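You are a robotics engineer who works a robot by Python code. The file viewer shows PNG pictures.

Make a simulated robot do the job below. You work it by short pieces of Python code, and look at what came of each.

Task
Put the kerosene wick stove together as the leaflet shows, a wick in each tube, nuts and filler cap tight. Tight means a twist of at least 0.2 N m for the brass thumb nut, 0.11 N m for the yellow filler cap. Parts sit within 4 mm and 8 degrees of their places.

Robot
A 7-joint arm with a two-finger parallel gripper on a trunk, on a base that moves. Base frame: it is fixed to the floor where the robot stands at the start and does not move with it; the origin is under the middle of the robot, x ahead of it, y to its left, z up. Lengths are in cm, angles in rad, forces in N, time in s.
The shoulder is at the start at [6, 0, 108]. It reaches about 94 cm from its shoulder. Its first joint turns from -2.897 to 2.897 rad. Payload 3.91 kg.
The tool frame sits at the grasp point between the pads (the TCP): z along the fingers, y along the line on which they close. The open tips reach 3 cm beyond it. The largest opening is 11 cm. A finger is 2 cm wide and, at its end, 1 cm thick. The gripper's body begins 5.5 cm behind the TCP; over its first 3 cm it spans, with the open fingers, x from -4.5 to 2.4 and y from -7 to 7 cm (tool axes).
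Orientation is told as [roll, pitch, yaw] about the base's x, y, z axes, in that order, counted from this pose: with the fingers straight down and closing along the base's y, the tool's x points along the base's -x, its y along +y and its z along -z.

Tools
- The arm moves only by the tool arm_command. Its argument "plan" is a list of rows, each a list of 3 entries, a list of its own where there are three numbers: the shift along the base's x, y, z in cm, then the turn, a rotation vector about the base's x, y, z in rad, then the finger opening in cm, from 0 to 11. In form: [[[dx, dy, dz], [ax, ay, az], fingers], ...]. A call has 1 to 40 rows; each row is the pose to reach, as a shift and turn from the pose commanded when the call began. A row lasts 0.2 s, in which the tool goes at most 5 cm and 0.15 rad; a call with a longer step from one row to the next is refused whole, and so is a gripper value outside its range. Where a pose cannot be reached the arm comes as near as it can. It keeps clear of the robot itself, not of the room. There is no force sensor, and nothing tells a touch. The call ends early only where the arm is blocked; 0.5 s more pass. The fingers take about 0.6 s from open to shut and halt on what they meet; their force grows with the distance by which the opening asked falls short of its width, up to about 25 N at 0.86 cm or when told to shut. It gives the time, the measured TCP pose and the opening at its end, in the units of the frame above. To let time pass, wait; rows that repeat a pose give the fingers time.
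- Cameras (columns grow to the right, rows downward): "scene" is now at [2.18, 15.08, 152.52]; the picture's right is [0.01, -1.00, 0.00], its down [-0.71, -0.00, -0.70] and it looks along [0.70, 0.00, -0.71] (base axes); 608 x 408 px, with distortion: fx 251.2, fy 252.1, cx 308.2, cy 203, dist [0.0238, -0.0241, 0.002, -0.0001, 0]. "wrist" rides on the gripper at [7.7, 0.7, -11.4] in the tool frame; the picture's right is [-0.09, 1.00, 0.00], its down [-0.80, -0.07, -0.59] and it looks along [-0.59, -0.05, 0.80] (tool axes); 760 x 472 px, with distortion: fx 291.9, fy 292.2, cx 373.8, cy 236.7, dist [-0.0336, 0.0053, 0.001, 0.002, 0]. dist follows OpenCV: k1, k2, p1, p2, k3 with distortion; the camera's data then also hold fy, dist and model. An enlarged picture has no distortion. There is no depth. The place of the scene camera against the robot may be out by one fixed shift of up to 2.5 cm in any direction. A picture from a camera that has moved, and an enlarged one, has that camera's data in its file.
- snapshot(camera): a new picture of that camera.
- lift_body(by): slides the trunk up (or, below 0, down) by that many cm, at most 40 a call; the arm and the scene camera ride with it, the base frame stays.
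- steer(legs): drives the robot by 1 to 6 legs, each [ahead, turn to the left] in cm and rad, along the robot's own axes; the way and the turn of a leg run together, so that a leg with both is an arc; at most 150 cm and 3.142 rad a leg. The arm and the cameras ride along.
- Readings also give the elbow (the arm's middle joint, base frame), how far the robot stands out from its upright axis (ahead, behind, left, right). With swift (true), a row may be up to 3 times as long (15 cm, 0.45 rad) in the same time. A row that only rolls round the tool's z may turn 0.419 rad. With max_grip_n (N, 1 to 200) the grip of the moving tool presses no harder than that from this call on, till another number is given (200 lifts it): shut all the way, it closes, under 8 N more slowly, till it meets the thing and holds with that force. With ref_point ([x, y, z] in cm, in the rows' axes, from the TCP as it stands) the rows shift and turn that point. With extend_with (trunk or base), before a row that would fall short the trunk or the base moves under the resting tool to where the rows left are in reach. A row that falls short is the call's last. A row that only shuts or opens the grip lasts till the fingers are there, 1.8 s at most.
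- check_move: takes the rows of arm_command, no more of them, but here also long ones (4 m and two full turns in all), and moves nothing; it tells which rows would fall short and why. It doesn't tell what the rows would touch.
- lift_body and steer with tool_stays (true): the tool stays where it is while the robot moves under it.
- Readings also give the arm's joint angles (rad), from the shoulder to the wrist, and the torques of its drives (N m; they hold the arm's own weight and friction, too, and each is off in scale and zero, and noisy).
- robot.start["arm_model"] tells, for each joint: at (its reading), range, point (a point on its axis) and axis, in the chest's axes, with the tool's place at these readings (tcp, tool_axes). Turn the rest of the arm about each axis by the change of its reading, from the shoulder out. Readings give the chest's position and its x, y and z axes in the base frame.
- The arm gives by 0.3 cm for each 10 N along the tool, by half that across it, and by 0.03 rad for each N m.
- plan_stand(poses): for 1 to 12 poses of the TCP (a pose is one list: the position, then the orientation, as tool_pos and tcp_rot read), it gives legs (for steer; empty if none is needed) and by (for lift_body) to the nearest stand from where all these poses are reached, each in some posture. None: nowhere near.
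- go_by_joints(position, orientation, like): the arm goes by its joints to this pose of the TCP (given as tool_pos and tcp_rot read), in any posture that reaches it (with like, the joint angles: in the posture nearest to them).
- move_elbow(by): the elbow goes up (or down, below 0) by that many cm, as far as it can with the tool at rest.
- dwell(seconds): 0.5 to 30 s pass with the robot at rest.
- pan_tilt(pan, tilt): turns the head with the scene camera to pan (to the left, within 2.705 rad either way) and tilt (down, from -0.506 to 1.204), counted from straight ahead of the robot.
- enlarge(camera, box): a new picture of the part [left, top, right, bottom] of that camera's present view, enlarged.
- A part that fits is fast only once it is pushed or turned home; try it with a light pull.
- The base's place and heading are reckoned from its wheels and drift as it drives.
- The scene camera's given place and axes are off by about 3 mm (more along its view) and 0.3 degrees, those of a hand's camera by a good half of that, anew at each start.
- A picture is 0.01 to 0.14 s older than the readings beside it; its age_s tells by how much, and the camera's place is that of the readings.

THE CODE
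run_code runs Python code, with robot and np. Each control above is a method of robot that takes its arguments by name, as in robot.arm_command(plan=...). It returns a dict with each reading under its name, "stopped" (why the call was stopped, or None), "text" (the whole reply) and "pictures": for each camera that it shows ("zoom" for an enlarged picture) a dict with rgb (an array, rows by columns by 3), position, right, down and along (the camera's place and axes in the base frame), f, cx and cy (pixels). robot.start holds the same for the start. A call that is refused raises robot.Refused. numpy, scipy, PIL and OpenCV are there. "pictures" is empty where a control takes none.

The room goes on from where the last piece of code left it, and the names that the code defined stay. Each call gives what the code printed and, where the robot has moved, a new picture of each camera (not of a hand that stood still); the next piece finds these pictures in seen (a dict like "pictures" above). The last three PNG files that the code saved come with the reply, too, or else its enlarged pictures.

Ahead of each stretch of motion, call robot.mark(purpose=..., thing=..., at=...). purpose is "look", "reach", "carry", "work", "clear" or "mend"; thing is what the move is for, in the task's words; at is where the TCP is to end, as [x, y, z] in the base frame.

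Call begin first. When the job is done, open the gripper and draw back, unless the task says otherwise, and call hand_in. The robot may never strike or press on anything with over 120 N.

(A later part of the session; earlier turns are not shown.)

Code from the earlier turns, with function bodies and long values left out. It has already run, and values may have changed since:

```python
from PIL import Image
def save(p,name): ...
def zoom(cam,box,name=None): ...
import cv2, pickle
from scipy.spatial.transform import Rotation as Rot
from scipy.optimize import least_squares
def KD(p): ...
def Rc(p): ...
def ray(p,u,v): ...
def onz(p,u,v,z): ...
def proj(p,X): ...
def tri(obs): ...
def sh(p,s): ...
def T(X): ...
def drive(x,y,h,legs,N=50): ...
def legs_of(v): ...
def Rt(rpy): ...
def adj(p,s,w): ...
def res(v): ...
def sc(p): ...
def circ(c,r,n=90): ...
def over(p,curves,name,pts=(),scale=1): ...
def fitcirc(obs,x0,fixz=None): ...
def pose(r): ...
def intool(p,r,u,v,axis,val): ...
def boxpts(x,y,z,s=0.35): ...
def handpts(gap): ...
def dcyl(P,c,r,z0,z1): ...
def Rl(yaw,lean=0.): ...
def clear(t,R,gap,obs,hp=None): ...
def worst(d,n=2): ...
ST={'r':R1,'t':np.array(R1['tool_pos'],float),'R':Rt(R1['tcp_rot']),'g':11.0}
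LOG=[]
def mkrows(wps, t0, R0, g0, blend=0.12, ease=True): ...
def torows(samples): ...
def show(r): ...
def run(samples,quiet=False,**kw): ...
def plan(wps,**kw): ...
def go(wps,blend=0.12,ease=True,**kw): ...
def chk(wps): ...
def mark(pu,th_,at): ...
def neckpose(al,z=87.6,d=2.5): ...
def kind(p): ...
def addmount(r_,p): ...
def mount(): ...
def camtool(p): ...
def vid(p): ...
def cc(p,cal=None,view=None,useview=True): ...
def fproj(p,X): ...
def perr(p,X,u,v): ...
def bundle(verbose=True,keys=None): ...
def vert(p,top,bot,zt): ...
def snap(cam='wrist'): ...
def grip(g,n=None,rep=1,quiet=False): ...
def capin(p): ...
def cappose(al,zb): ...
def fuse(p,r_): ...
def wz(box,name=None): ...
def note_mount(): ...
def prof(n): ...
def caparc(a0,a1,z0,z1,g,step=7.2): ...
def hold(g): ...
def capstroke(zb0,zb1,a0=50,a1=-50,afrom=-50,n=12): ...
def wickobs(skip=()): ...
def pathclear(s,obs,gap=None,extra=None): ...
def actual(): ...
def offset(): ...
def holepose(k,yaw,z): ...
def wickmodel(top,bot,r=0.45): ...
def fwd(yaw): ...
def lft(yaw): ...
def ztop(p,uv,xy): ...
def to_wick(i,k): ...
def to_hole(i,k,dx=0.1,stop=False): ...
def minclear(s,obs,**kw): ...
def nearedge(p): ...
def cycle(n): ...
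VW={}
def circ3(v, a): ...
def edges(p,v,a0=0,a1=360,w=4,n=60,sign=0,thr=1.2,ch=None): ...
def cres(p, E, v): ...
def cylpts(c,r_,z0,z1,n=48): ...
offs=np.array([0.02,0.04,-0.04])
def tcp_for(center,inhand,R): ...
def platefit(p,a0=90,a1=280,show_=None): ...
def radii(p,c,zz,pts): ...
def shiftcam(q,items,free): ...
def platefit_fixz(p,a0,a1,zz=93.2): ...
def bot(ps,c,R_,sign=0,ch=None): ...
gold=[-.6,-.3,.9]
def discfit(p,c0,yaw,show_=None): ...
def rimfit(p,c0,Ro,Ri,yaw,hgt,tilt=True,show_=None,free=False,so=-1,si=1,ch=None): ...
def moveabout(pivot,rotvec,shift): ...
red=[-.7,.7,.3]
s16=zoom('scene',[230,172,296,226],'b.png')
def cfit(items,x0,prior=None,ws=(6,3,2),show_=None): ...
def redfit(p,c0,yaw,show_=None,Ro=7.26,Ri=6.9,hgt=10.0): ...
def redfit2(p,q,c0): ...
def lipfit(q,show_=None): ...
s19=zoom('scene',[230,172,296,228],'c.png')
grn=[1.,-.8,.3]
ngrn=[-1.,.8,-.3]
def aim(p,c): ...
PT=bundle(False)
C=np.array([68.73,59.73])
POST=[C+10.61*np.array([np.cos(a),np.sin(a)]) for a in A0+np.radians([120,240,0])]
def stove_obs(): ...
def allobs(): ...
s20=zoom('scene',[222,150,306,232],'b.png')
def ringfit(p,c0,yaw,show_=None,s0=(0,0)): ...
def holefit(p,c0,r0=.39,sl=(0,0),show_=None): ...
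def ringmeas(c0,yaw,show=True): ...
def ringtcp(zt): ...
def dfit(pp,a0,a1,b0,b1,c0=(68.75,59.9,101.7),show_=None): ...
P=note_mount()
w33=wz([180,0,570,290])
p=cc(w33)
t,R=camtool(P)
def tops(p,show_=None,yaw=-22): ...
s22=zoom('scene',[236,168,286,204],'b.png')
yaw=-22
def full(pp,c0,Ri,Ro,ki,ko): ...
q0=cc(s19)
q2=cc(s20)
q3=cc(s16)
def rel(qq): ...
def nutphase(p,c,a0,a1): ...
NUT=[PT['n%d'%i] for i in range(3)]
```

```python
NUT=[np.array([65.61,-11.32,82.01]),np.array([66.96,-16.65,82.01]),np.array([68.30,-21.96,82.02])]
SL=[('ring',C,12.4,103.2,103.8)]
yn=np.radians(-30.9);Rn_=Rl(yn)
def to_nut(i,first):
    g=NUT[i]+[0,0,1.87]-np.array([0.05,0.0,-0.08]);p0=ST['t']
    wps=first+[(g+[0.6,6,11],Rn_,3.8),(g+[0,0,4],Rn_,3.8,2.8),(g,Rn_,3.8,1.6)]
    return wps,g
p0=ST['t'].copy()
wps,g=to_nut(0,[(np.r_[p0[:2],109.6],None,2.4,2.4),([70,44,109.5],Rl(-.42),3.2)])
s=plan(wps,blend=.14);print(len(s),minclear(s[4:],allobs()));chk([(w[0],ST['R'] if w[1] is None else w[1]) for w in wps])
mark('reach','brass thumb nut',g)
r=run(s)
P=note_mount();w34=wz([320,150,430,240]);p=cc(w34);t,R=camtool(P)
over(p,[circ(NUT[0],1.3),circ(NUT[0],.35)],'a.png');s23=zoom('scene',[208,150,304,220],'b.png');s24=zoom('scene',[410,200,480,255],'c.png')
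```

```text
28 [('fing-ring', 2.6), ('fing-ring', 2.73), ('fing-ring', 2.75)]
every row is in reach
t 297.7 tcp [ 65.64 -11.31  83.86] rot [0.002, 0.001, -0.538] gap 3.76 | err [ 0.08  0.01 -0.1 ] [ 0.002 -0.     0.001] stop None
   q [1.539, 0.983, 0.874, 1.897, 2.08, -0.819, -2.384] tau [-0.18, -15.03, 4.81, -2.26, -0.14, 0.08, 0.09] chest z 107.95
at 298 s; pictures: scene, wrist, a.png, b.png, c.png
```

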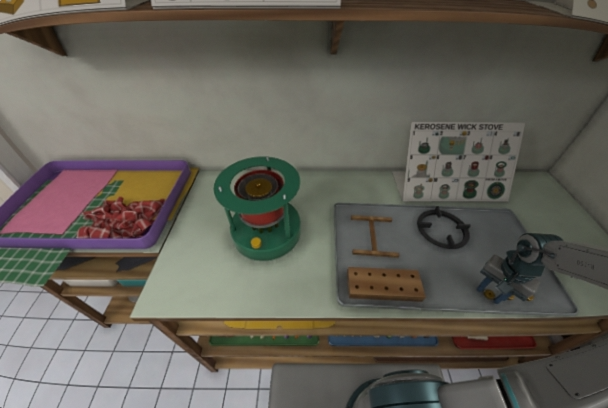

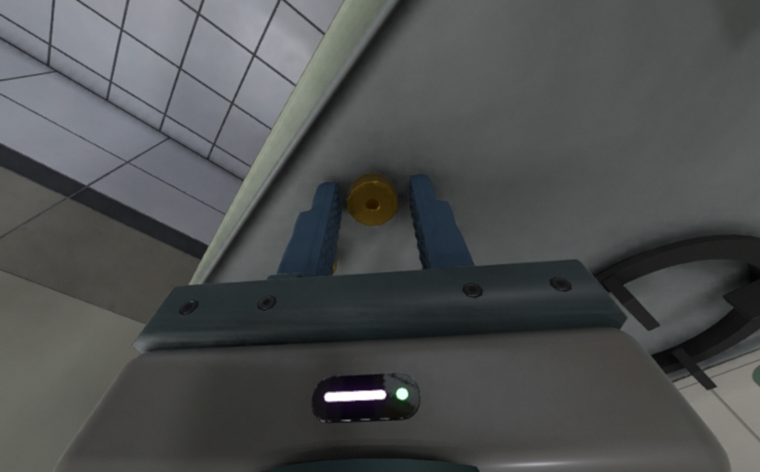

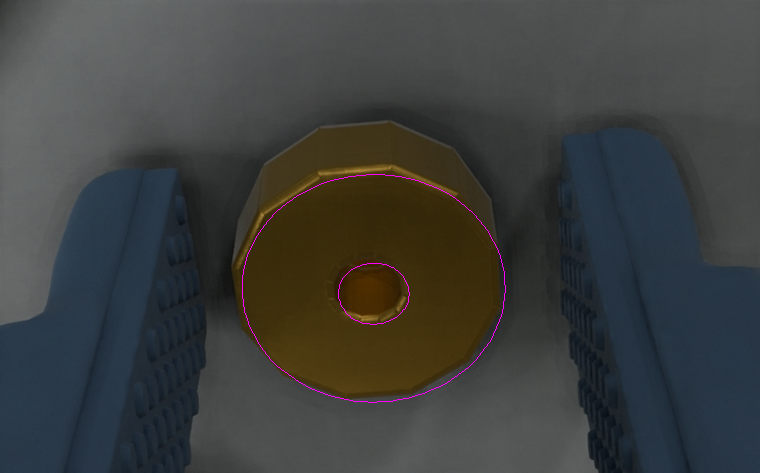

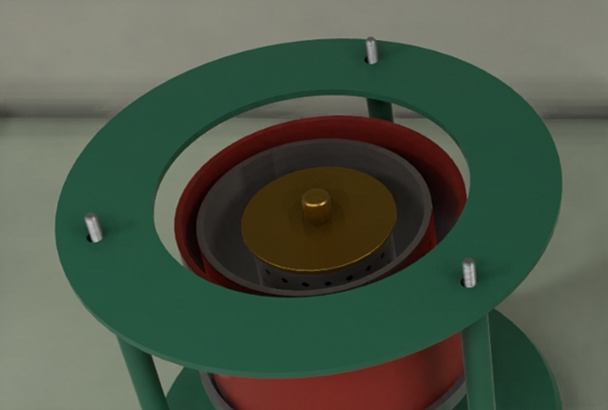

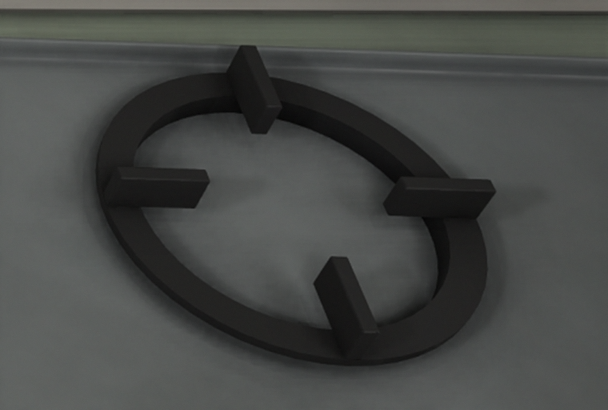

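```python
def nutmeas(p,c0):
    # 12-gon top face: far half outline plus the near lower edge of the head
    t,R=camtool(p);q=cc(p);a=aim(q,c0)
    E=edges(q,[*c0,1.3],a0=a+115,a1=a+245,w=14,n=80,ch=gold,thr=.6);X=np.array([onz(q,u,v,c0[2]) for u,v in E])[:,:2]
    E2=edges(q,[c0[0],c0[1],c0[2]-1.0,1.3],a0=a-60,a1=a+60,w=14,n=80,ch=gold,thr=.6);X2=np.array([onz(q,u,v,c0[2]-.97) for u,v in E2])[:,:2];X=np.vstack([X,X2])
    def f(x):
        d=X-x[:2];a=np.arctan2(d[:,1],d[:,0]);return np.linalg.norm(d,axis=1)*np.cos((a-x[3]+np.pi/12)%(np.pi/6)-np.pi/12)-x[2]
    o=min((least_squares(f,[*c0[:2],1.28,ph],loss='soft_l1',f_scale=.01) for ph in np.radians([0,8,15,23])),key=lambda o:o.cost)
    c=np.r_[o.x[:2],c0[2]];yw=np.arctan2(-R[1,0],-R[0,0]);ph=(np.degrees(o.x[3]-yw)+15)%30-15
    return c,R.T@(c-t),o.x[2],ph,np.median(abs(o.fun))
r=grip(0,20);P=note_mount();w35=wz([320,150,430,240]);m=nutmeas(w35,NUT[0]);print(m);NIN=m[1]
def nutpose(P_,yaw,ztop,nin=None):
    R=Rl(yaw);return tcp_for([*P_,ztop],NIN if nin is None else nin,R),R
ZTIP=105.08;NH=1.64
ys=0.9;tt,Rs0=nutpose(POST[1],ys,ZTIP+NH+2.9);tt=tt-offs;p0=ST['t']
held=cylpts([0,0],1.33,1.8,3.5,24)
wps=[(np.r_[p0[:2],90],None,0,2.6),(p0+[0,12,18],Rl(-.25),0),(tt+[0,-9,1.5],Rl(ys-.15),0),(tt,Rs0,0,2.6)]
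s=plan(wps,blend=.18);print(len(s),minclear(s,allobs(),gap=2.5,extra=held));chk([(w[0],ST['R'] if w[1] is None else w[1]) for w in wps])
mark('carry','brass thumb nut',tt-[0,0,3.5])
r=run(s);print(r["joints allow a turn about the tool's z of"])
P=note_mount();w36=wz([320,130,430,240]);t,R=camtool(P);m=nutmeas(w36,t+R@NIN);print(m)
over(cc(w36),[circ([*POST[1],105.06],.2),circ([*POST[1],103.73],.3),circ(m[0],.35)],'a.png')
```

```text
t 298.7 tcp [ 65.65 -11.32  83.91] rot [0.002, 0.001, -0.538] gap 2.55 | err [ 0.09  0.   -0.05] [ 0.002 -0.     0.001] stop None
   q [1.539, 0.983, 0.876, 1.897, 2.082, -0.82, -2.386] tau [-0.15, -14.76, 4.9, -2.81, -0.18, 0.07, 0.1] chest z 107.95
(array([ 65.602, -11.284,  82.01 ]), array([-0.011,  0.001,  1.924]), np.float64(1.3026372519355716), np.float64(-0.2017212362311085), np.float64(0.002034645744423358))
25 [('held-stud1', 3.15), ('held-stud1', 3.17), ('held-stud1', 3.17)]
every row is in reach
t 304.2 tcp [ 64.68  49.9  111.59] rot [0.002, -0.003, 0.899] gap 2.55 | err [0.075 0.005 0.006] [ 0.004 -0.    -0.001] stop None
   q [0.429, 0.848, 1.459, 1.581, 2.299, -1.477, -2.677] tau [0.85, -13.48, 5.99, -3.74, 0.07, 0.08, 0.09] chest z 107.93
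[6.109, -0.524]
(array([ 64.689,  49.952, 109.679]), array([-0.012,  0.006,  1.924]), np.float64(1.3057833828305374), np.float64(-0.3641158650125611), np.float64(0.0031187799648589865))
at 304 s; pictures: scene, wrist, a.png
```

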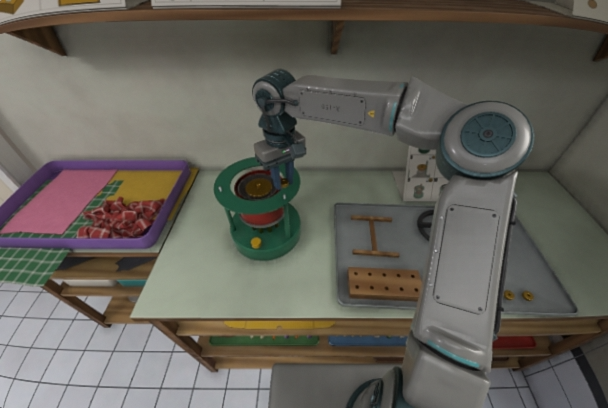

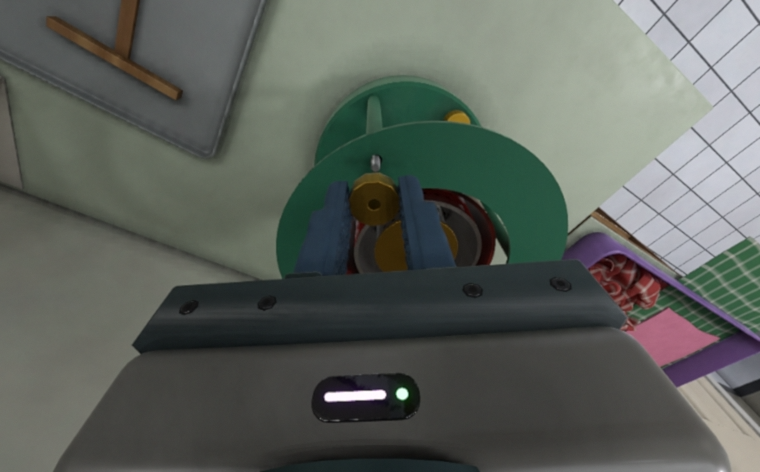

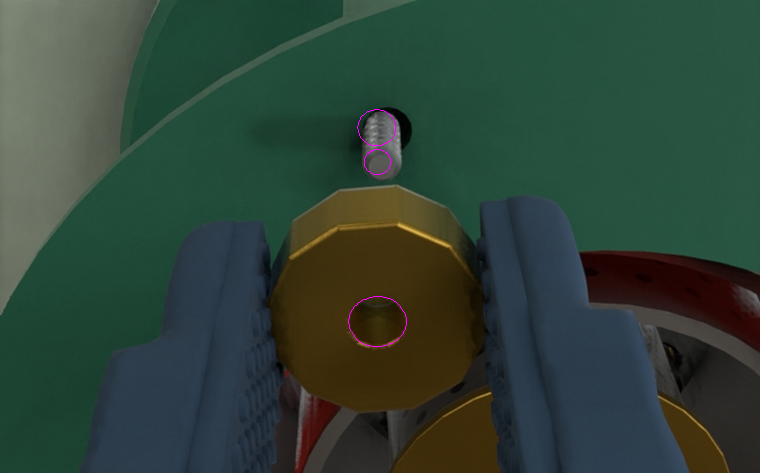

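```python
def studmeas(c0,name='a.png',z=105.1):
    pz=wz([350,140,400,180]);q=cc(pz)
    f=cfit([(q,lambda x:[x[0],x[1],z,.2],dict(sign=0,thr=.3))],c0,ws=(14,6,3),show_=[name]);return f
g0=onz(cc(w36),382,166,105.1)[:2];f=studmeas(g0);print(g0,f,POST[1],m[0])
```

```text
[64.611 50.022] (array([64.619, 50.028]), [(54, 0.32)]) [64.63  49.944] [ 64.689  49.952 109.679]
at 304 s; pictures: a.png
```

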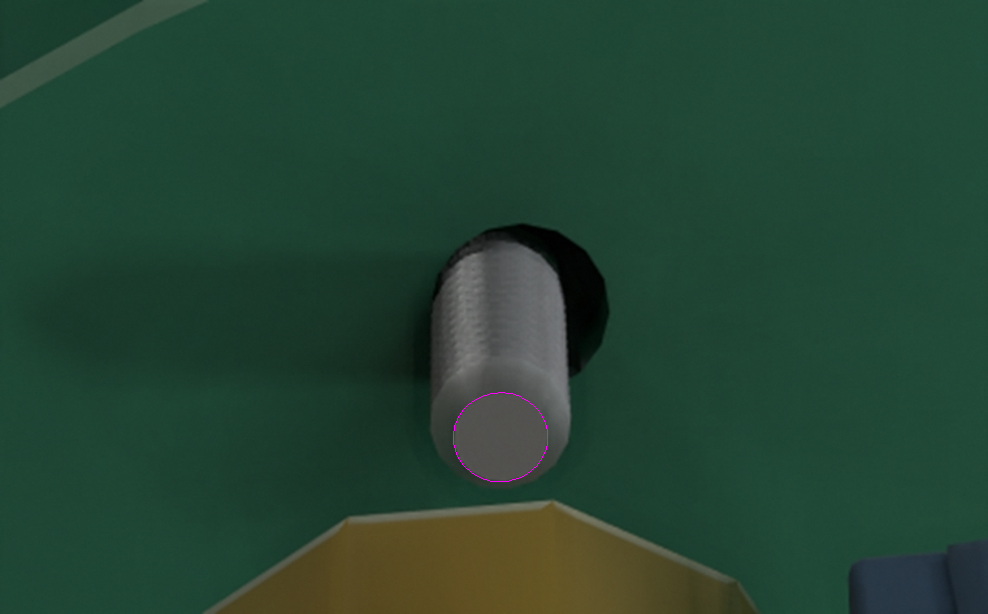

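```python
pc=ST['t']+[-0.07,0.076,0]
mark('work','brass thumb nut',pc-[0,0,3.4])
r=go([(pc-[0,0,2.4],None,0,1.4),(pc-[0,0,3.3],None,0,0.5)])
dz=3.3
while pose(r)[0][2]-ST['t'][2]<0.08 and dz<4.2:
    dz+=0.3;r=run([(pc-[0,0,dz],ST['R'],0)])
P=note_mount();w37=wz([320,130,430,240]);save(w37,'a.png');t,R=camtool(P);m=nutmeas(w37,t+R@NIN);print(m)
s25=zoom('scene',[268,184,304,210],'b.png')
```

```text
t 305.7 tcp [ 64.67  50.08 108.27] rot [0.002, 0.0, 0.897] gap 2.55 | err [ 0.135  0.109 -0.014] [ 0.001  0.002 -0.003] stop None
   q [0.422, 0.88, 1.426, 1.637, 2.26, -1.415, -2.646] tau [-0.88, -13.12, 6.14, -3.78, 0.16, 0.32, 0.07] chest z 107.93
t 306.1 tcp [ 64.64  50.03 107.89] rot [0.0, -0.001, 0.897] gap 2.55 | err [ 0.105  0.059 -0.094] [ 0.001 -0.001 -0.003] stop None
   q [0.422, 0.881, 1.422, 1.644, 2.257, -1.408, -2.641] tau [-1.03, -13.1, 6.62, -3.14, 0.75, 0.5, 0.07] chest z 107.93
t 306.6 tcp [ 64.67  49.89 107.7 ] rot [0.0, 0.0, 0.897] gap 2.55 | err [ 0.135 -0.081  0.016] [ 0.     0.    -0.003] stop None
   q [0.422, 0.885, 1.421, 1.646, 2.253, -1.407, -2.641] tau [-1.55, -13.26, 5.92, -3.24, 0.46, 0.25, 0.09] chest z 107.93
t 306.9 tcp [ 64.66  49.89 107.69] rot [-0.001, -0.004, 0.897] gap 2.55 | err [ 0.125 -0.081  0.306] [ 0.003 -0.003 -0.003] stop None
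   q [0.424, 0.885, 1.421, 1.648, 2.251, -1.403, -2.641] tau [-0.97, -11.13, 4.97, -1.45, 1.11, 0.06, -0.02] chest z 107.94
(array([ 64.713,  49.934, 105.782]), array([-0.012,  0.001,  1.924]), np.float64(1.307284067316069), np.float64(-0.25825565142957174), np.float64(0.003789980785349867))
at 307 s; pictures: scene, wrist, a.png, b.png
```

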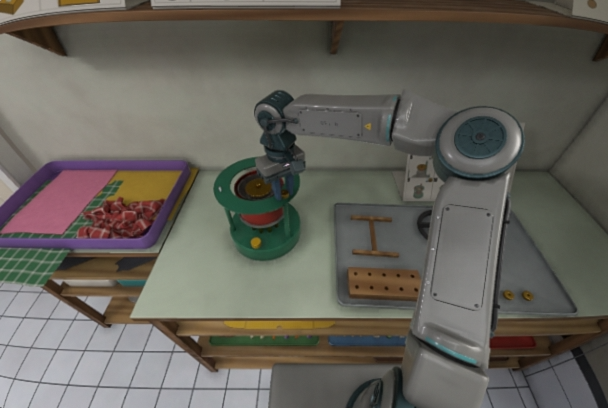

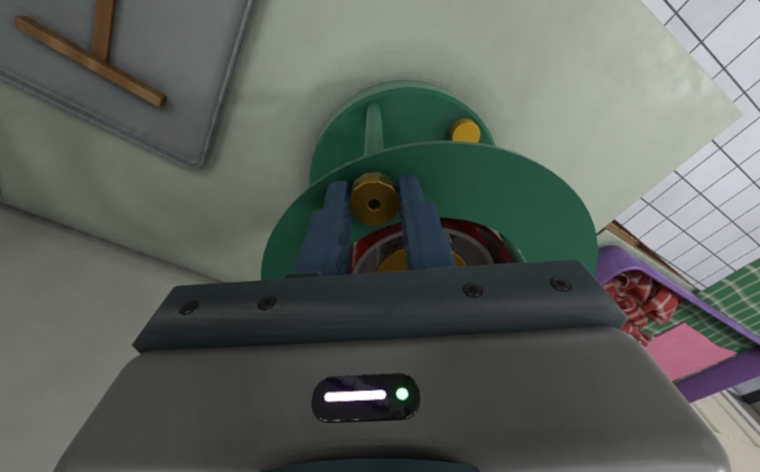

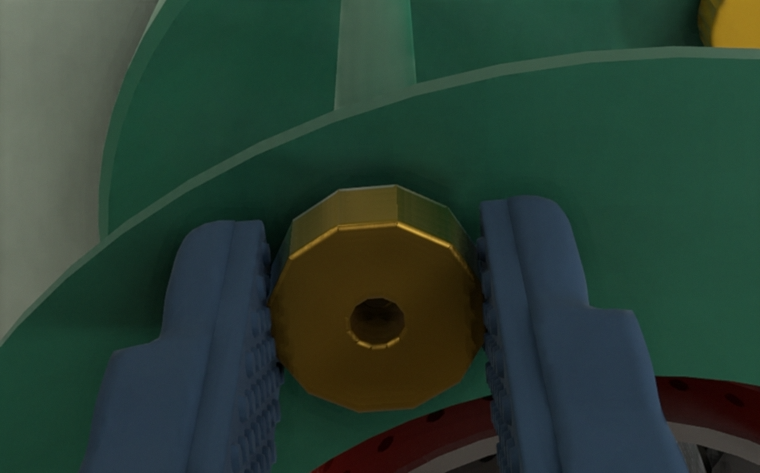

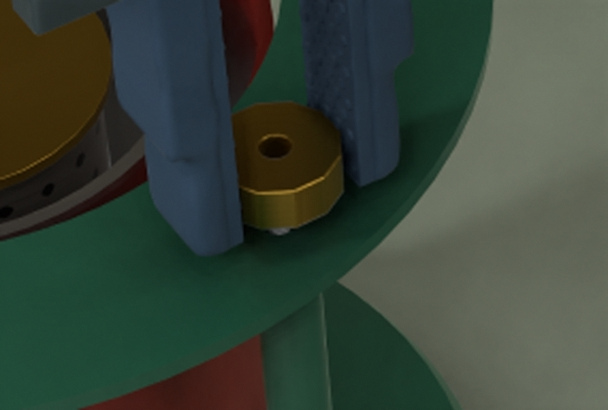

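```python
YW=[ys]
def roll(deg,g,step=21.5):
    n=int(np.ceil(abs(deg)/step))+2 if abs(deg)>45 else max(2,int(np.ceil(abs(deg)/10)))
    y0_=YW[0];out=[(ST['t'].copy(),Rl(y0_+np.radians(deg)*s_),g) for s_ in prof(n)];YW[0]=y0_+np.radians(deg);return out
def rollrows(samples):
    # rotation vectors that keep growing past pi
    rows=[];acc=0;prev=ST['R']
    for p_,R_,g_ in samples:
        acc+=Rot.from_matrix(R_@prev.T).as_rotvec()[2];prev=R_
        rows.append([[float(x) for x in p_-ST['t']],[0.,0.,float(acc)],float(g_)])
    return rows
def runroll(samples,**kw):
    r=robot.arm_command(plan=rollrows(samples),**kw);ST['t'],ST['R'],ST['g']=samples[-1];ST['r']=r;LOG.append({k:v for k,v in r.items() if k!='pictures'})
    if r['stopped']: print(r['text'])
    show(r);print('   room',r["joints allow a turn about the tool's z of"]);return r
def nutlook(name='b.png',box=(268,184,304,210)):
    P=note_mount();w=wz([320,130,430,240]);t,R=camtool(P);m=nutmeas(w,t+R@NIN);print('   nut',m[0],m[1],'phase %.1f'%m[3]);save(w,'a.png');sz=zoom('scene',list(box),name);return m,w,sz
p1=ST['t']+[0.05,-0.06,0.17]
first=[(p1,ST['R'],0)];t_keep=ST['t'].copy();ST['t']=p1;s=roll(-330,0);ST['t']=t_keep
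r=runroll(first+s)
m,w38,s26=nutlook()
```

```text
t 311.1 tcp [ 64.57  50.1  107.51] rot [0.0, -0.003, 1.421] gap 2.55 | err [-0.015  0.189 -0.044] [ 0.003 -0.    -0.003] stop None
   q [0.182, 0.543, 0.848, 1.648, 2.705, -1.15, 2.782] tau [-0.18, -12.13, 2.61, -4.0, -0.01, 0.02, 0.04] chest z 107.98
   room [0.349, -6.283]
   nut [ 64.644  50.11  105.604] [-0.016 -0.003  1.924] phase 0.2
at 311 s; pictures: scene, wrist, a.png, b.png
```

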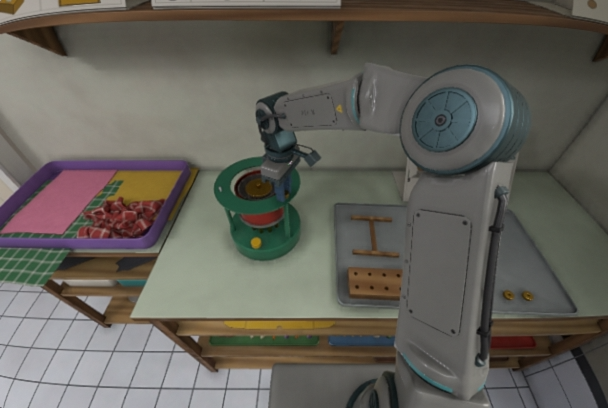

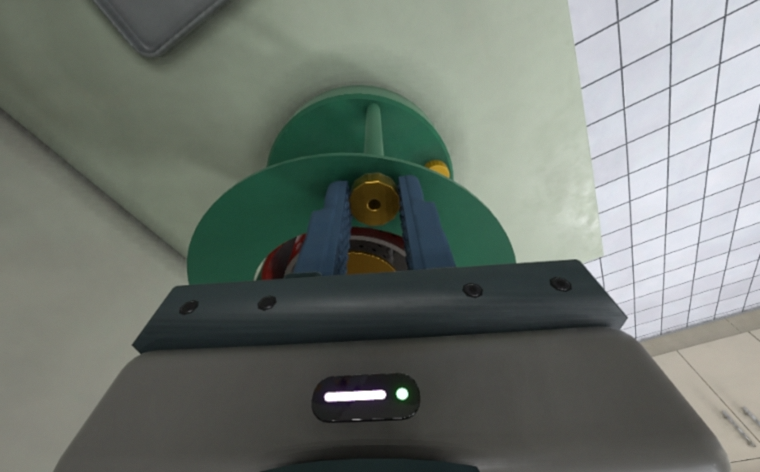

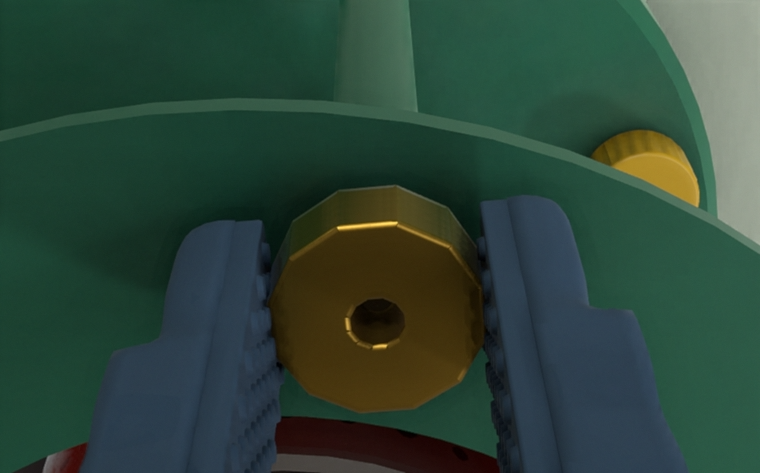

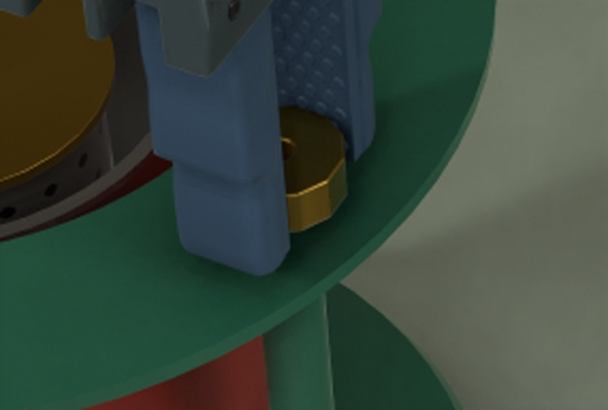

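```python
def rewind(deg,dz,dxy=(0,0),n=20):
    p1=ST['t']+[dxy[0],dxy[1],-dz];t_keep=ST['t'].copy();R_keep=ST['R'];ST['t']=p1;s=roll(deg,3.3,step=22.5);ST['t']=t_keep
    return runroll([(t_keep,R_keep,3.3),(p1,R_keep,3.3)][0 if dz else 1:]+s+[(p1,s[-1][1],0)],max_grip_n=n)
rewind(330,0.1,(0,0.05))
m,wA,sA=nutlook('c.png')
r=runroll(roll(-330,0))
m,w38,s26=nutlook()
```

```text
t 316.0 tcp [ 64.6   49.96 107.31] rot [0.001, 0.001, 0.902] gap 2.56 | err [ 0.015 -0.001 -0.144] [-0.     0.001  0.002] stop None
   q [0.415, 1.22, 1.751, 1.646, 1.941, -1.716, -2.47] tau [0.29, -14.78, 7.0, -1.97, -0.07, 0.12, 0.11] chest z 107.85
   room [6.109, -0.524]
   nut [ 64.736  50.046 105.375] [-0.109 -0.017  1.924] phase 0.1
t 320.0 tcp [ 64.62  50.05 107.29] rot [0.002, 0.001, 1.416] gap 2.51 | err [ 0.035  0.089 -0.164] [-0.001  0.002 -0.008] stop None
   q [0.15, 0.534, 0.801, 1.649, 2.73, -1.136, 2.768] tau [0.32, -14.31, 2.86, -6.18, -0.57, 0.84, -0.03] chest z 108.07
   room [0.349, -6.283]
   nut [ 64.687  50.176 105.39 ] [-0.113 -0.017  1.924] phase -0.2
at 320 s; pictures: scene, wrist, c.png, a.png, b.png
```

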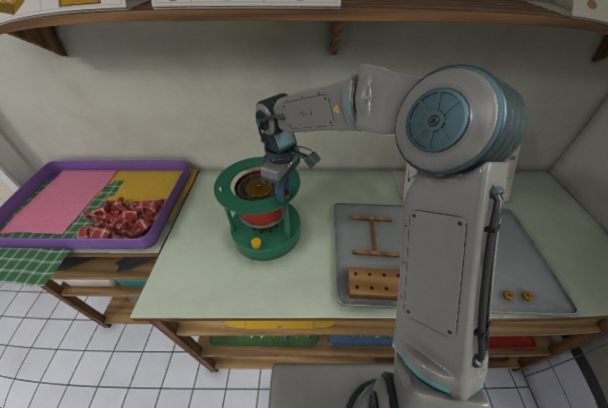

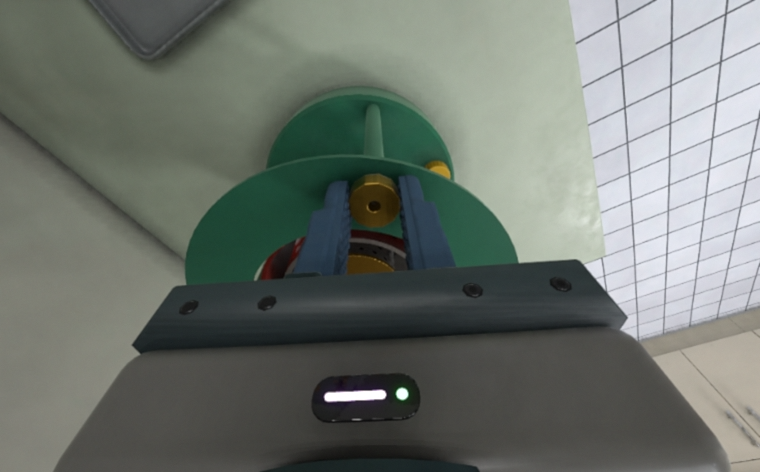

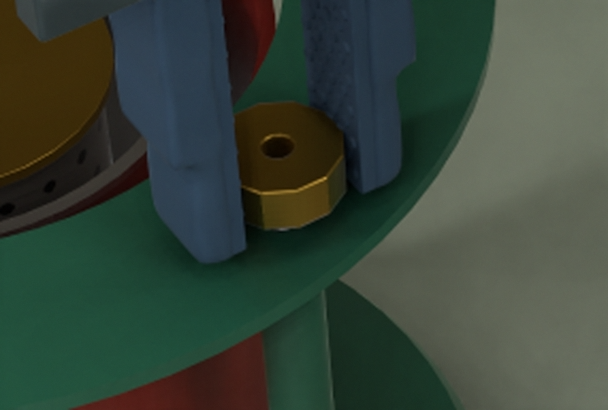

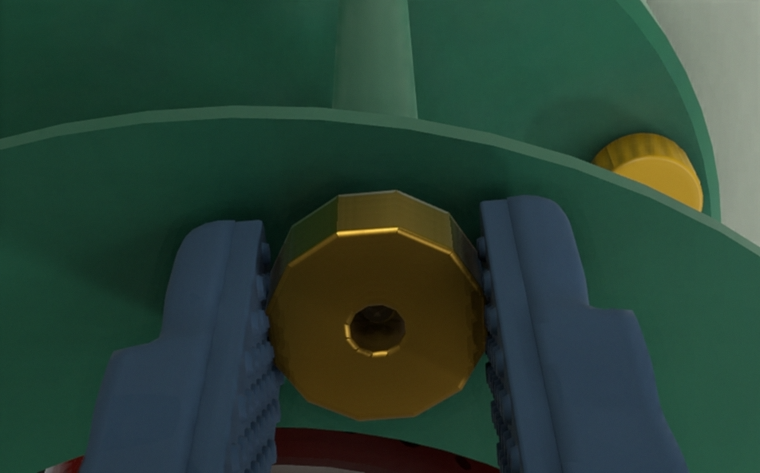

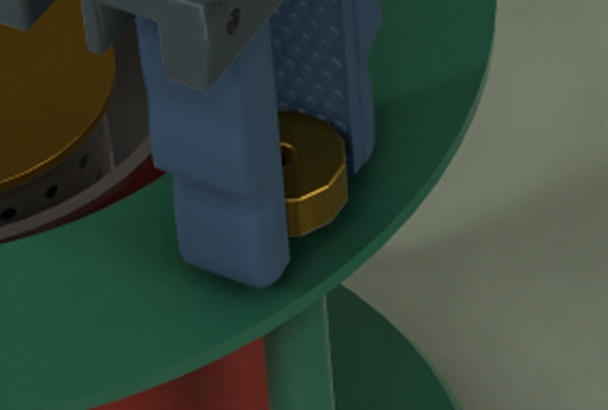

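```python
def nutscene(sz,P_,z0,a0,a1):
    q=cc(sz)
    ring=cfit([(q,lambda x:[x[0],x[1],103.72,12.36],dict(ch=grn,a0=a0,a1=a1))],C,prior=lambda x:(x-C)/.3,ws=(8,4,2))[0]
    return ring
def shiftof(a,b,box):
    l,t_,r_,b_=box;A=a['rgb'][t_:b_,l:r_].astype(np.float32);B=b['rgb'][t_:b_,l:r_].astype(np.float32)
    fa=A[...,0]-A[...,2]*0.6-A[...,1]*.5;fb=B[...,0]-B[...,2]*0.6-B[...,1]*.5
    W=np.eye(2,3,dtype=np.float32);cv2.findTransformECC(fa,fb,W,cv2.MOTION_TRANSLATION);return W[:,2]
Image.fromarray(np.hstack([x['rgb'][80:260,210:400] for x in (s25,sA,s26)]).astype(np.uint8)).resize((1710,540),Image.BICUBIC).save('a.png')
print(shiftof(s25,sA,(250,90,335,245)),shiftof(s25,s26,(300,130,350,245)),shiftof(s25,sA,(420,0,520,200)),shiftof(s25,s26,(420,0,520,200)))
q=cc(s25);print(proj(q,[[*POST[1],105.8],[*POST[1],105.7]]))
```

```text
[2.12  0.096] [4.914 8.617] [ 1.757 -2.113] [3.454 2.257]
[[277.708 150.162]
 [278.053 153.794]]
at 320 s; pictures: a.png
```

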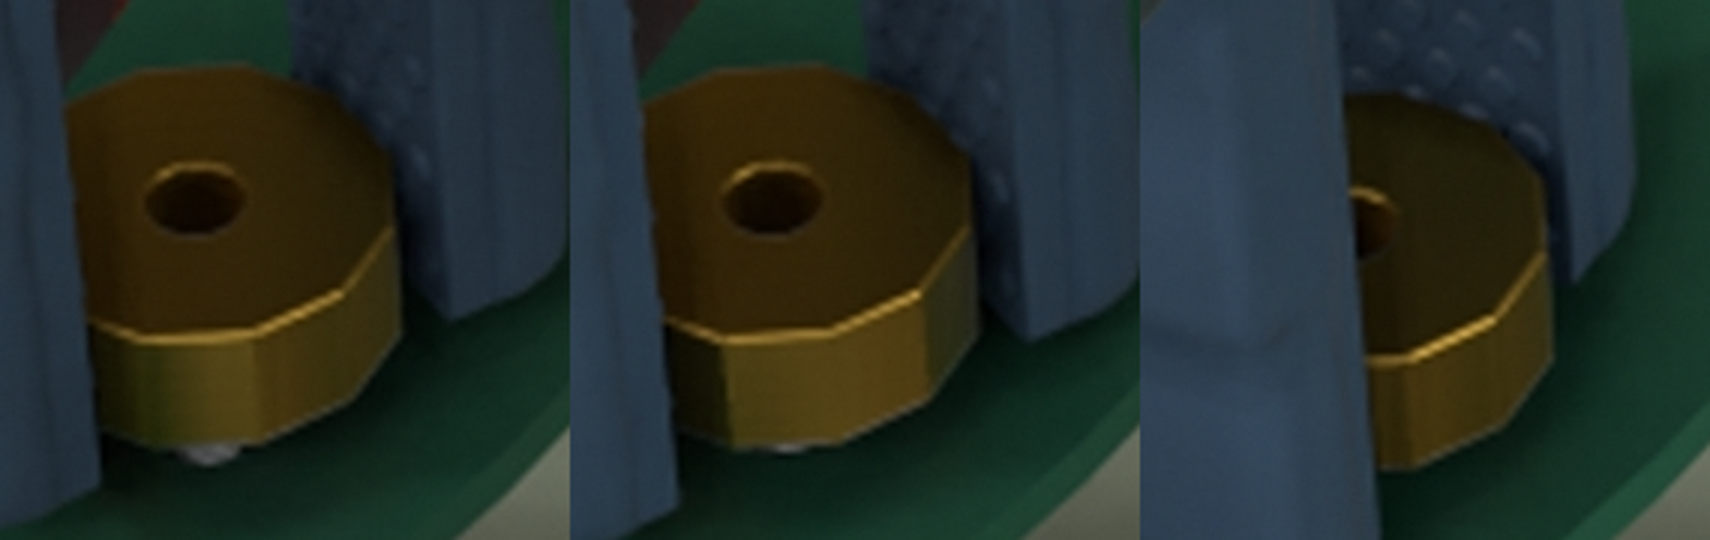

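```python
rewind(330,0.0,(0.02,0.02))
m,wA,sA=nutlook('c.png')
r=runroll(roll(-330,0))
m,w38,s27=nutlook();print(shiftof(s26,s27,(300,130,350,245)),shiftof(s26,s27,(420,0,520,200)))
```

```text
t 324.7 tcp [ 64.67  49.96 107.36] rot [0.002, 0.001, 0.902] gap 2.51 | err [ 0.065 -0.021 -0.094] [0.    0.002 0.002] stop None
   q [0.41, 1.246, 1.772, 1.646, 1.918, -1.737, -2.459] tau [0.06, -14.57, 7.07, -1.99, -0.02, 0.04, -0.02] chest z 108.03
   room [6.109, -0.524]
   nut [ 64.751  49.982 105.448] [-0.018 -0.012  1.924] phase -0.5
t 328.7 tcp [ 64.66  50.14 107.33] rot [0.001, 0.002, 1.423] gap 2.51 | err [ 0.055  0.159 -0.124] [-0.002  0.001 -0.001] stop None
   q [0.168, 0.543, 0.827, 1.649, 2.712, -1.143, 2.779] tau [1.16, -14.1, 2.59, -5.39, -0.47, -0.27, 0.02] chest z 108.02
   room [0.349, -6.283]
   nut [ 64.72   50.13  105.413] [-0.024 -0.014  1.924] phase -0.0
[0.391 2.992] [ 1.548 -1.453]
at 329 s; pictures: scene, wrist, c.png, a.png, b.png
```

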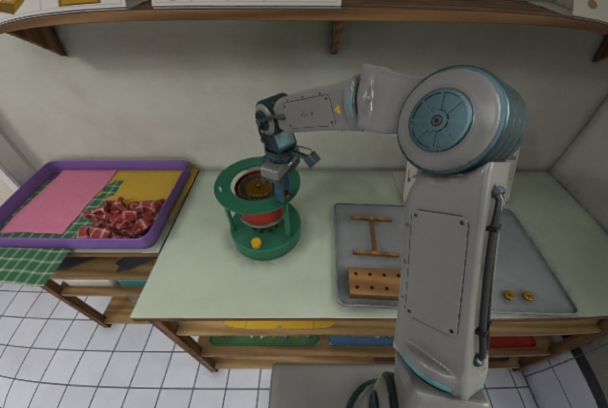

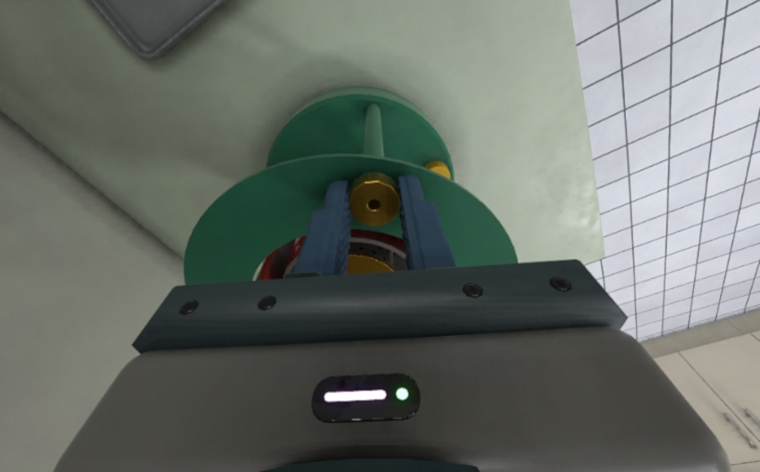

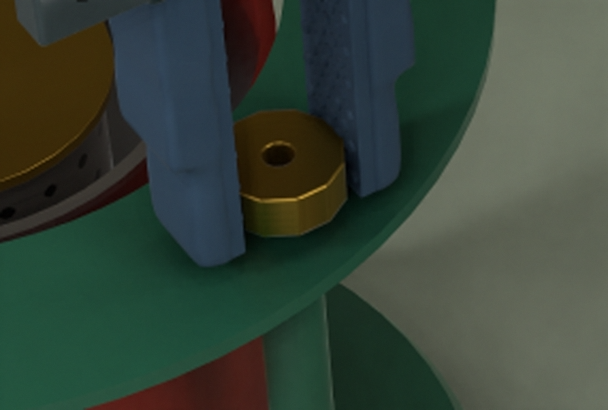

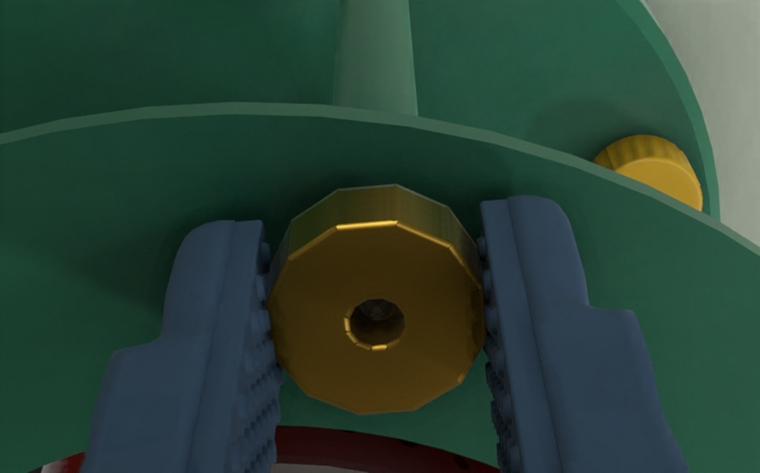

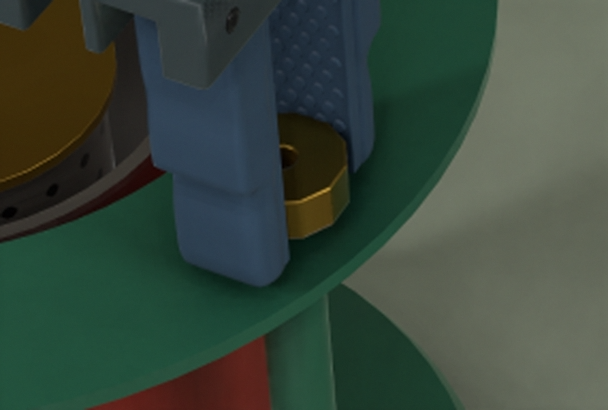

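```python
def turn_watch(parts,box=(268,184,304,210)):
    done=0
    for d in parts:
        r=runroll(roll(-d,0));done+=d
        m,w,sz=nutlook(box=box)
        if r['joint torques'][6]>0.24 or abs(m[3])>3: print('resistance after',done);return True
    print('free after',done);return False
rewind(330,0.1,(0,0.02))
tight=turn_watch([110,110,110])
```

```text
t 333.6 tcp [ 64.68  50.09 107.36] rot [-0.001, 0.003, 0.903] gap 2.55 | err [0.075 0.089 0.006] [-0.003  0.001  0.003] stop None
   q [0.417, 1.216, 1.742, 1.651, 1.939, -1.705, -2.468] tau [0.35, -14.43, 7.33, -1.97, 0.02, 0.06, -0.01] chest z 108.11
   room [6.109, -0.524]
t 335.6 tcp [ 64.6  49.8 107.3] rot [-0.003, -0.001, -1.026] gap 2.54 | err [-0.005 -0.201 -0.054] [-0.002  0.002 -0.006] stop None
   q [0.433, 0.974, 1.503, 1.651, 2.166, -1.473, -0.661] tau [-2.7, -14.51, 7.49, -3.41, 0.21, 1.39, -0.02] chest z 108.02
   room [4.189, -2.443]
   nut [ 64.586  49.815 105.379] [-0.05  -0.019  1.924] phase 0.3
t 337.5 tcp [ 64.42  49.93 107.28] rot [0.001, -0.004, -2.946] gap 2.54 | err [-0.185 -0.071 -0.074] [-0.002  0.004 -0.006] stop None
   q [0.344, 0.698, 1.161, 1.653, 2.471, -1.248, 1.049] tau [-1.0, -12.7, 5.01, -5.41, -0.37, 1.11, 0.03] chest z 107.98
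   room [2.269, -4.363]
   nut [ 64.454  50.022 105.333] [-0.038 -0.022  1.924] phase 0.1
t 339.4 tcp [ 64.61  50.09 107.24] rot [0.0, -0.004, 1.42] gap 2.54 | err [ 0.005  0.089 -0.114] [ 0.004 -0.001 -0.004] stop None
   q [0.141, 0.525, 0.782, 1.653, 2.742, -1.127, 2.758] tau [0.14, -14.3, 2.92, -6.06, -0.37, 0.89, 0.0] chest z 107.99
   room [0.349, -6.283]
   nut [ 64.698  50.153 105.325] [-0.058 -0.02   1.924] phase 0.1
free after 330
at 339 s; pictures: scene, wrist, a.png, b.png
```

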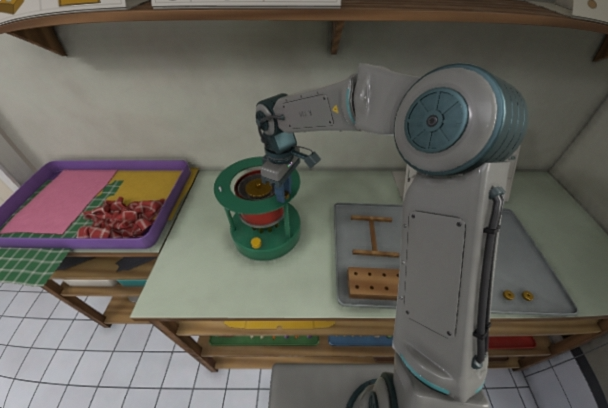

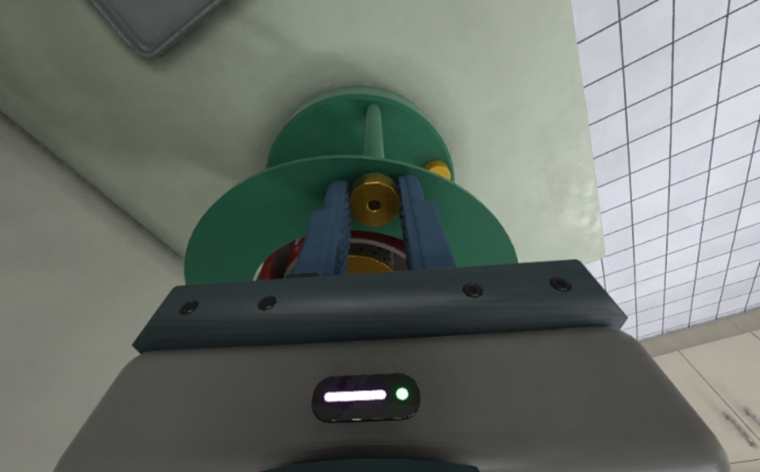

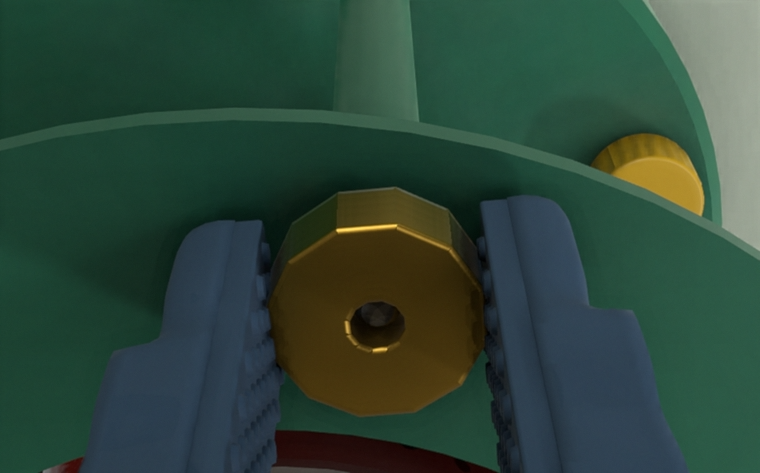

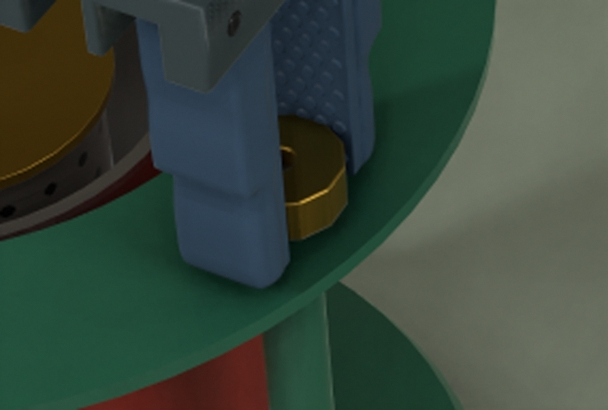

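```python
s28=zoom('scene',[268,184,304,210]);print(shiftof(s27,s28,(300,130,350,245)),shiftof(s27,s28,(420,0,520,200)))
rewind(330,0.03,(-0.08,-0.1))
m,wA,sA=nutlook('c.png');print(shiftof(s25,sA,(250,90,335,245)),shiftof(s25,sA,(420,0,520,200)),shiftof(s25,sA,(60,330,250,400)))
tight=turn_watch([160,170])
```

```text
[-0.44   0.767] [-2.195 -1.062]
t 344.5 tcp [ 64.61  50.04 107.23] rot [-0.001, 0.002, 0.9] gap 2.54 | err [ 0.085  0.139 -0.094] [-0.002  0.     0.   ] stop None
   q [0.415, 1.237, 1.761, 1.653, 1.923, -1.724, -2.459] tau [0.35, -14.69, 6.99, -1.96, -0.1, -0.01, -0.01] chest z 108.12
   room [6.109, -0.524]
   nut [ 64.747  50.097 105.274] [-0.125 -0.019  1.924] phase 0.1
[ 4.947 16.142] [2.444 4.029] [13.635 -1.438]
t 347.4 tcp [ 64.61  50.05 107.2 ] rot [-0.002, 0.002, -1.892] gap 2.58 | err [ 0.085  0.149 -0.124] [0.003 0.001 0.001] stop None
   q [0.422, 0.885, 1.405, 1.656, 2.255, -1.388, 0.145] tau [0.49, -14.34, 6.51, -4.08, -0.36, 0.48, 0.16] chest z 108.15
   room [3.316, -3.316]
   nut [ 64.509  49.985 105.28 ] [-0.149 -0.031  1.924] phase -11.6
resistance after 160
at 347 s; pictures: scene, wrist, c.png, a.png, b.png
```

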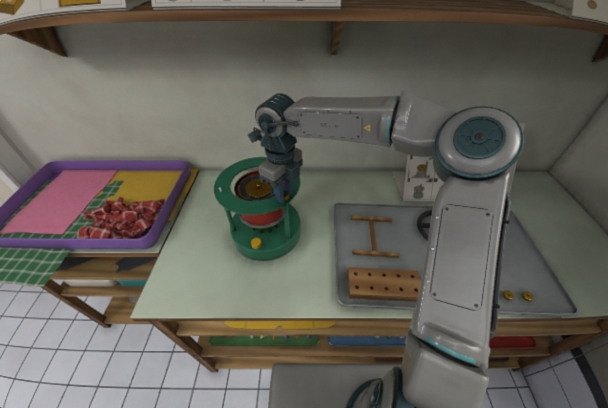

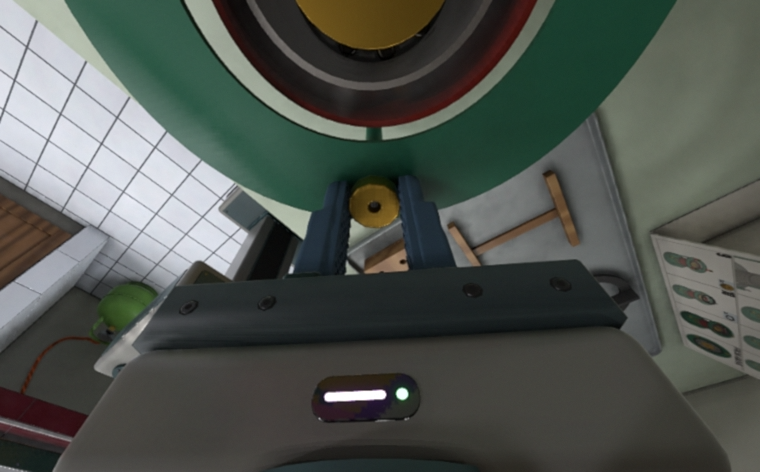

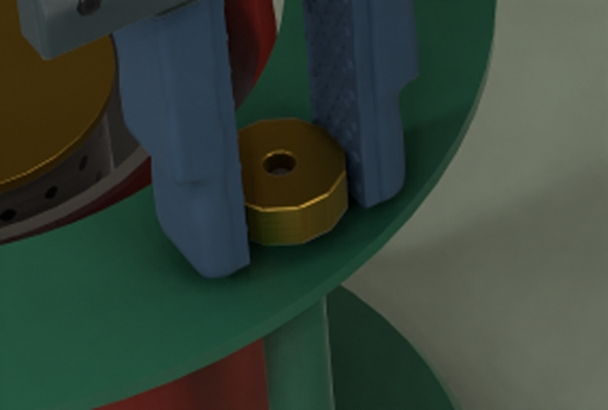

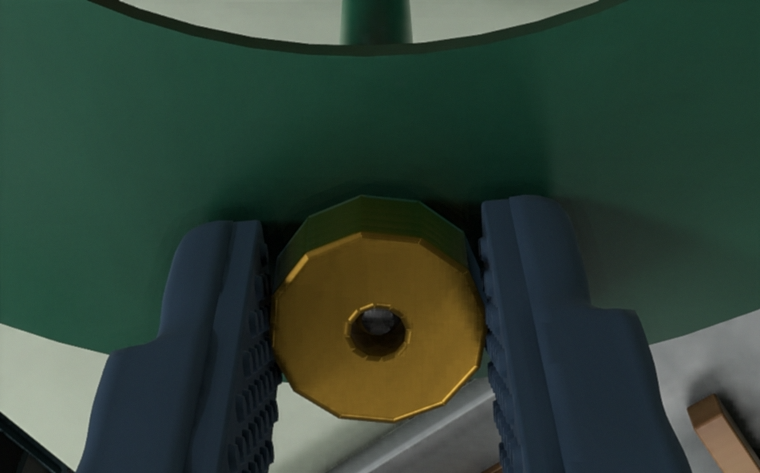

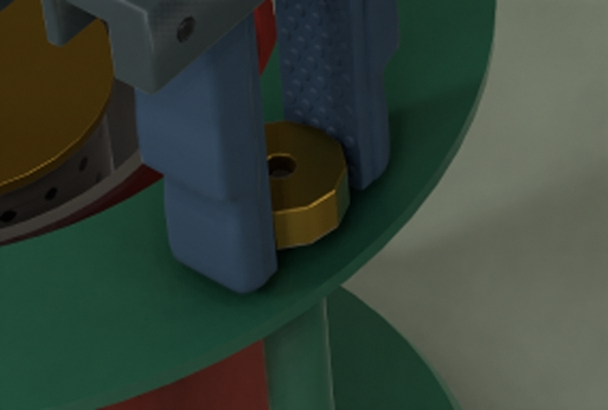

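```python
s=[(ST['t'].copy(),Rl(YW[0]-np.radians(a)),0) for a in (4,9,13,15.5)];YW[0]-=np.radians(15.5)
r=runroll(s,max_grip_n=25)
m,w,sz=nutlook();print(shiftof(s25,sz,(440,0,520,200)))
```

```text
t 348.6 tcp [ 64.47  49.89 107.21] rot [-0.001, 0.001, -2.153] gap 2.56 | err [-0.055 -0.011 -0.114] [0.001 0.    0.01 ] stop None
   q [0.414, 0.84, 1.356, 1.66, 2.302, -1.351, 0.377] tau [0.42, -13.96, 6.08, -3.86, 0.67, 0.08, 0.43] chest z 108.15
   room [2.967, -3.665]
   nut [ 64.411  49.929 105.341] [-0.078 -0.035  1.924] phase 3.6
[2.55  4.642]
at 349 s; pictures: scene, wrist, a.png, b.png
```

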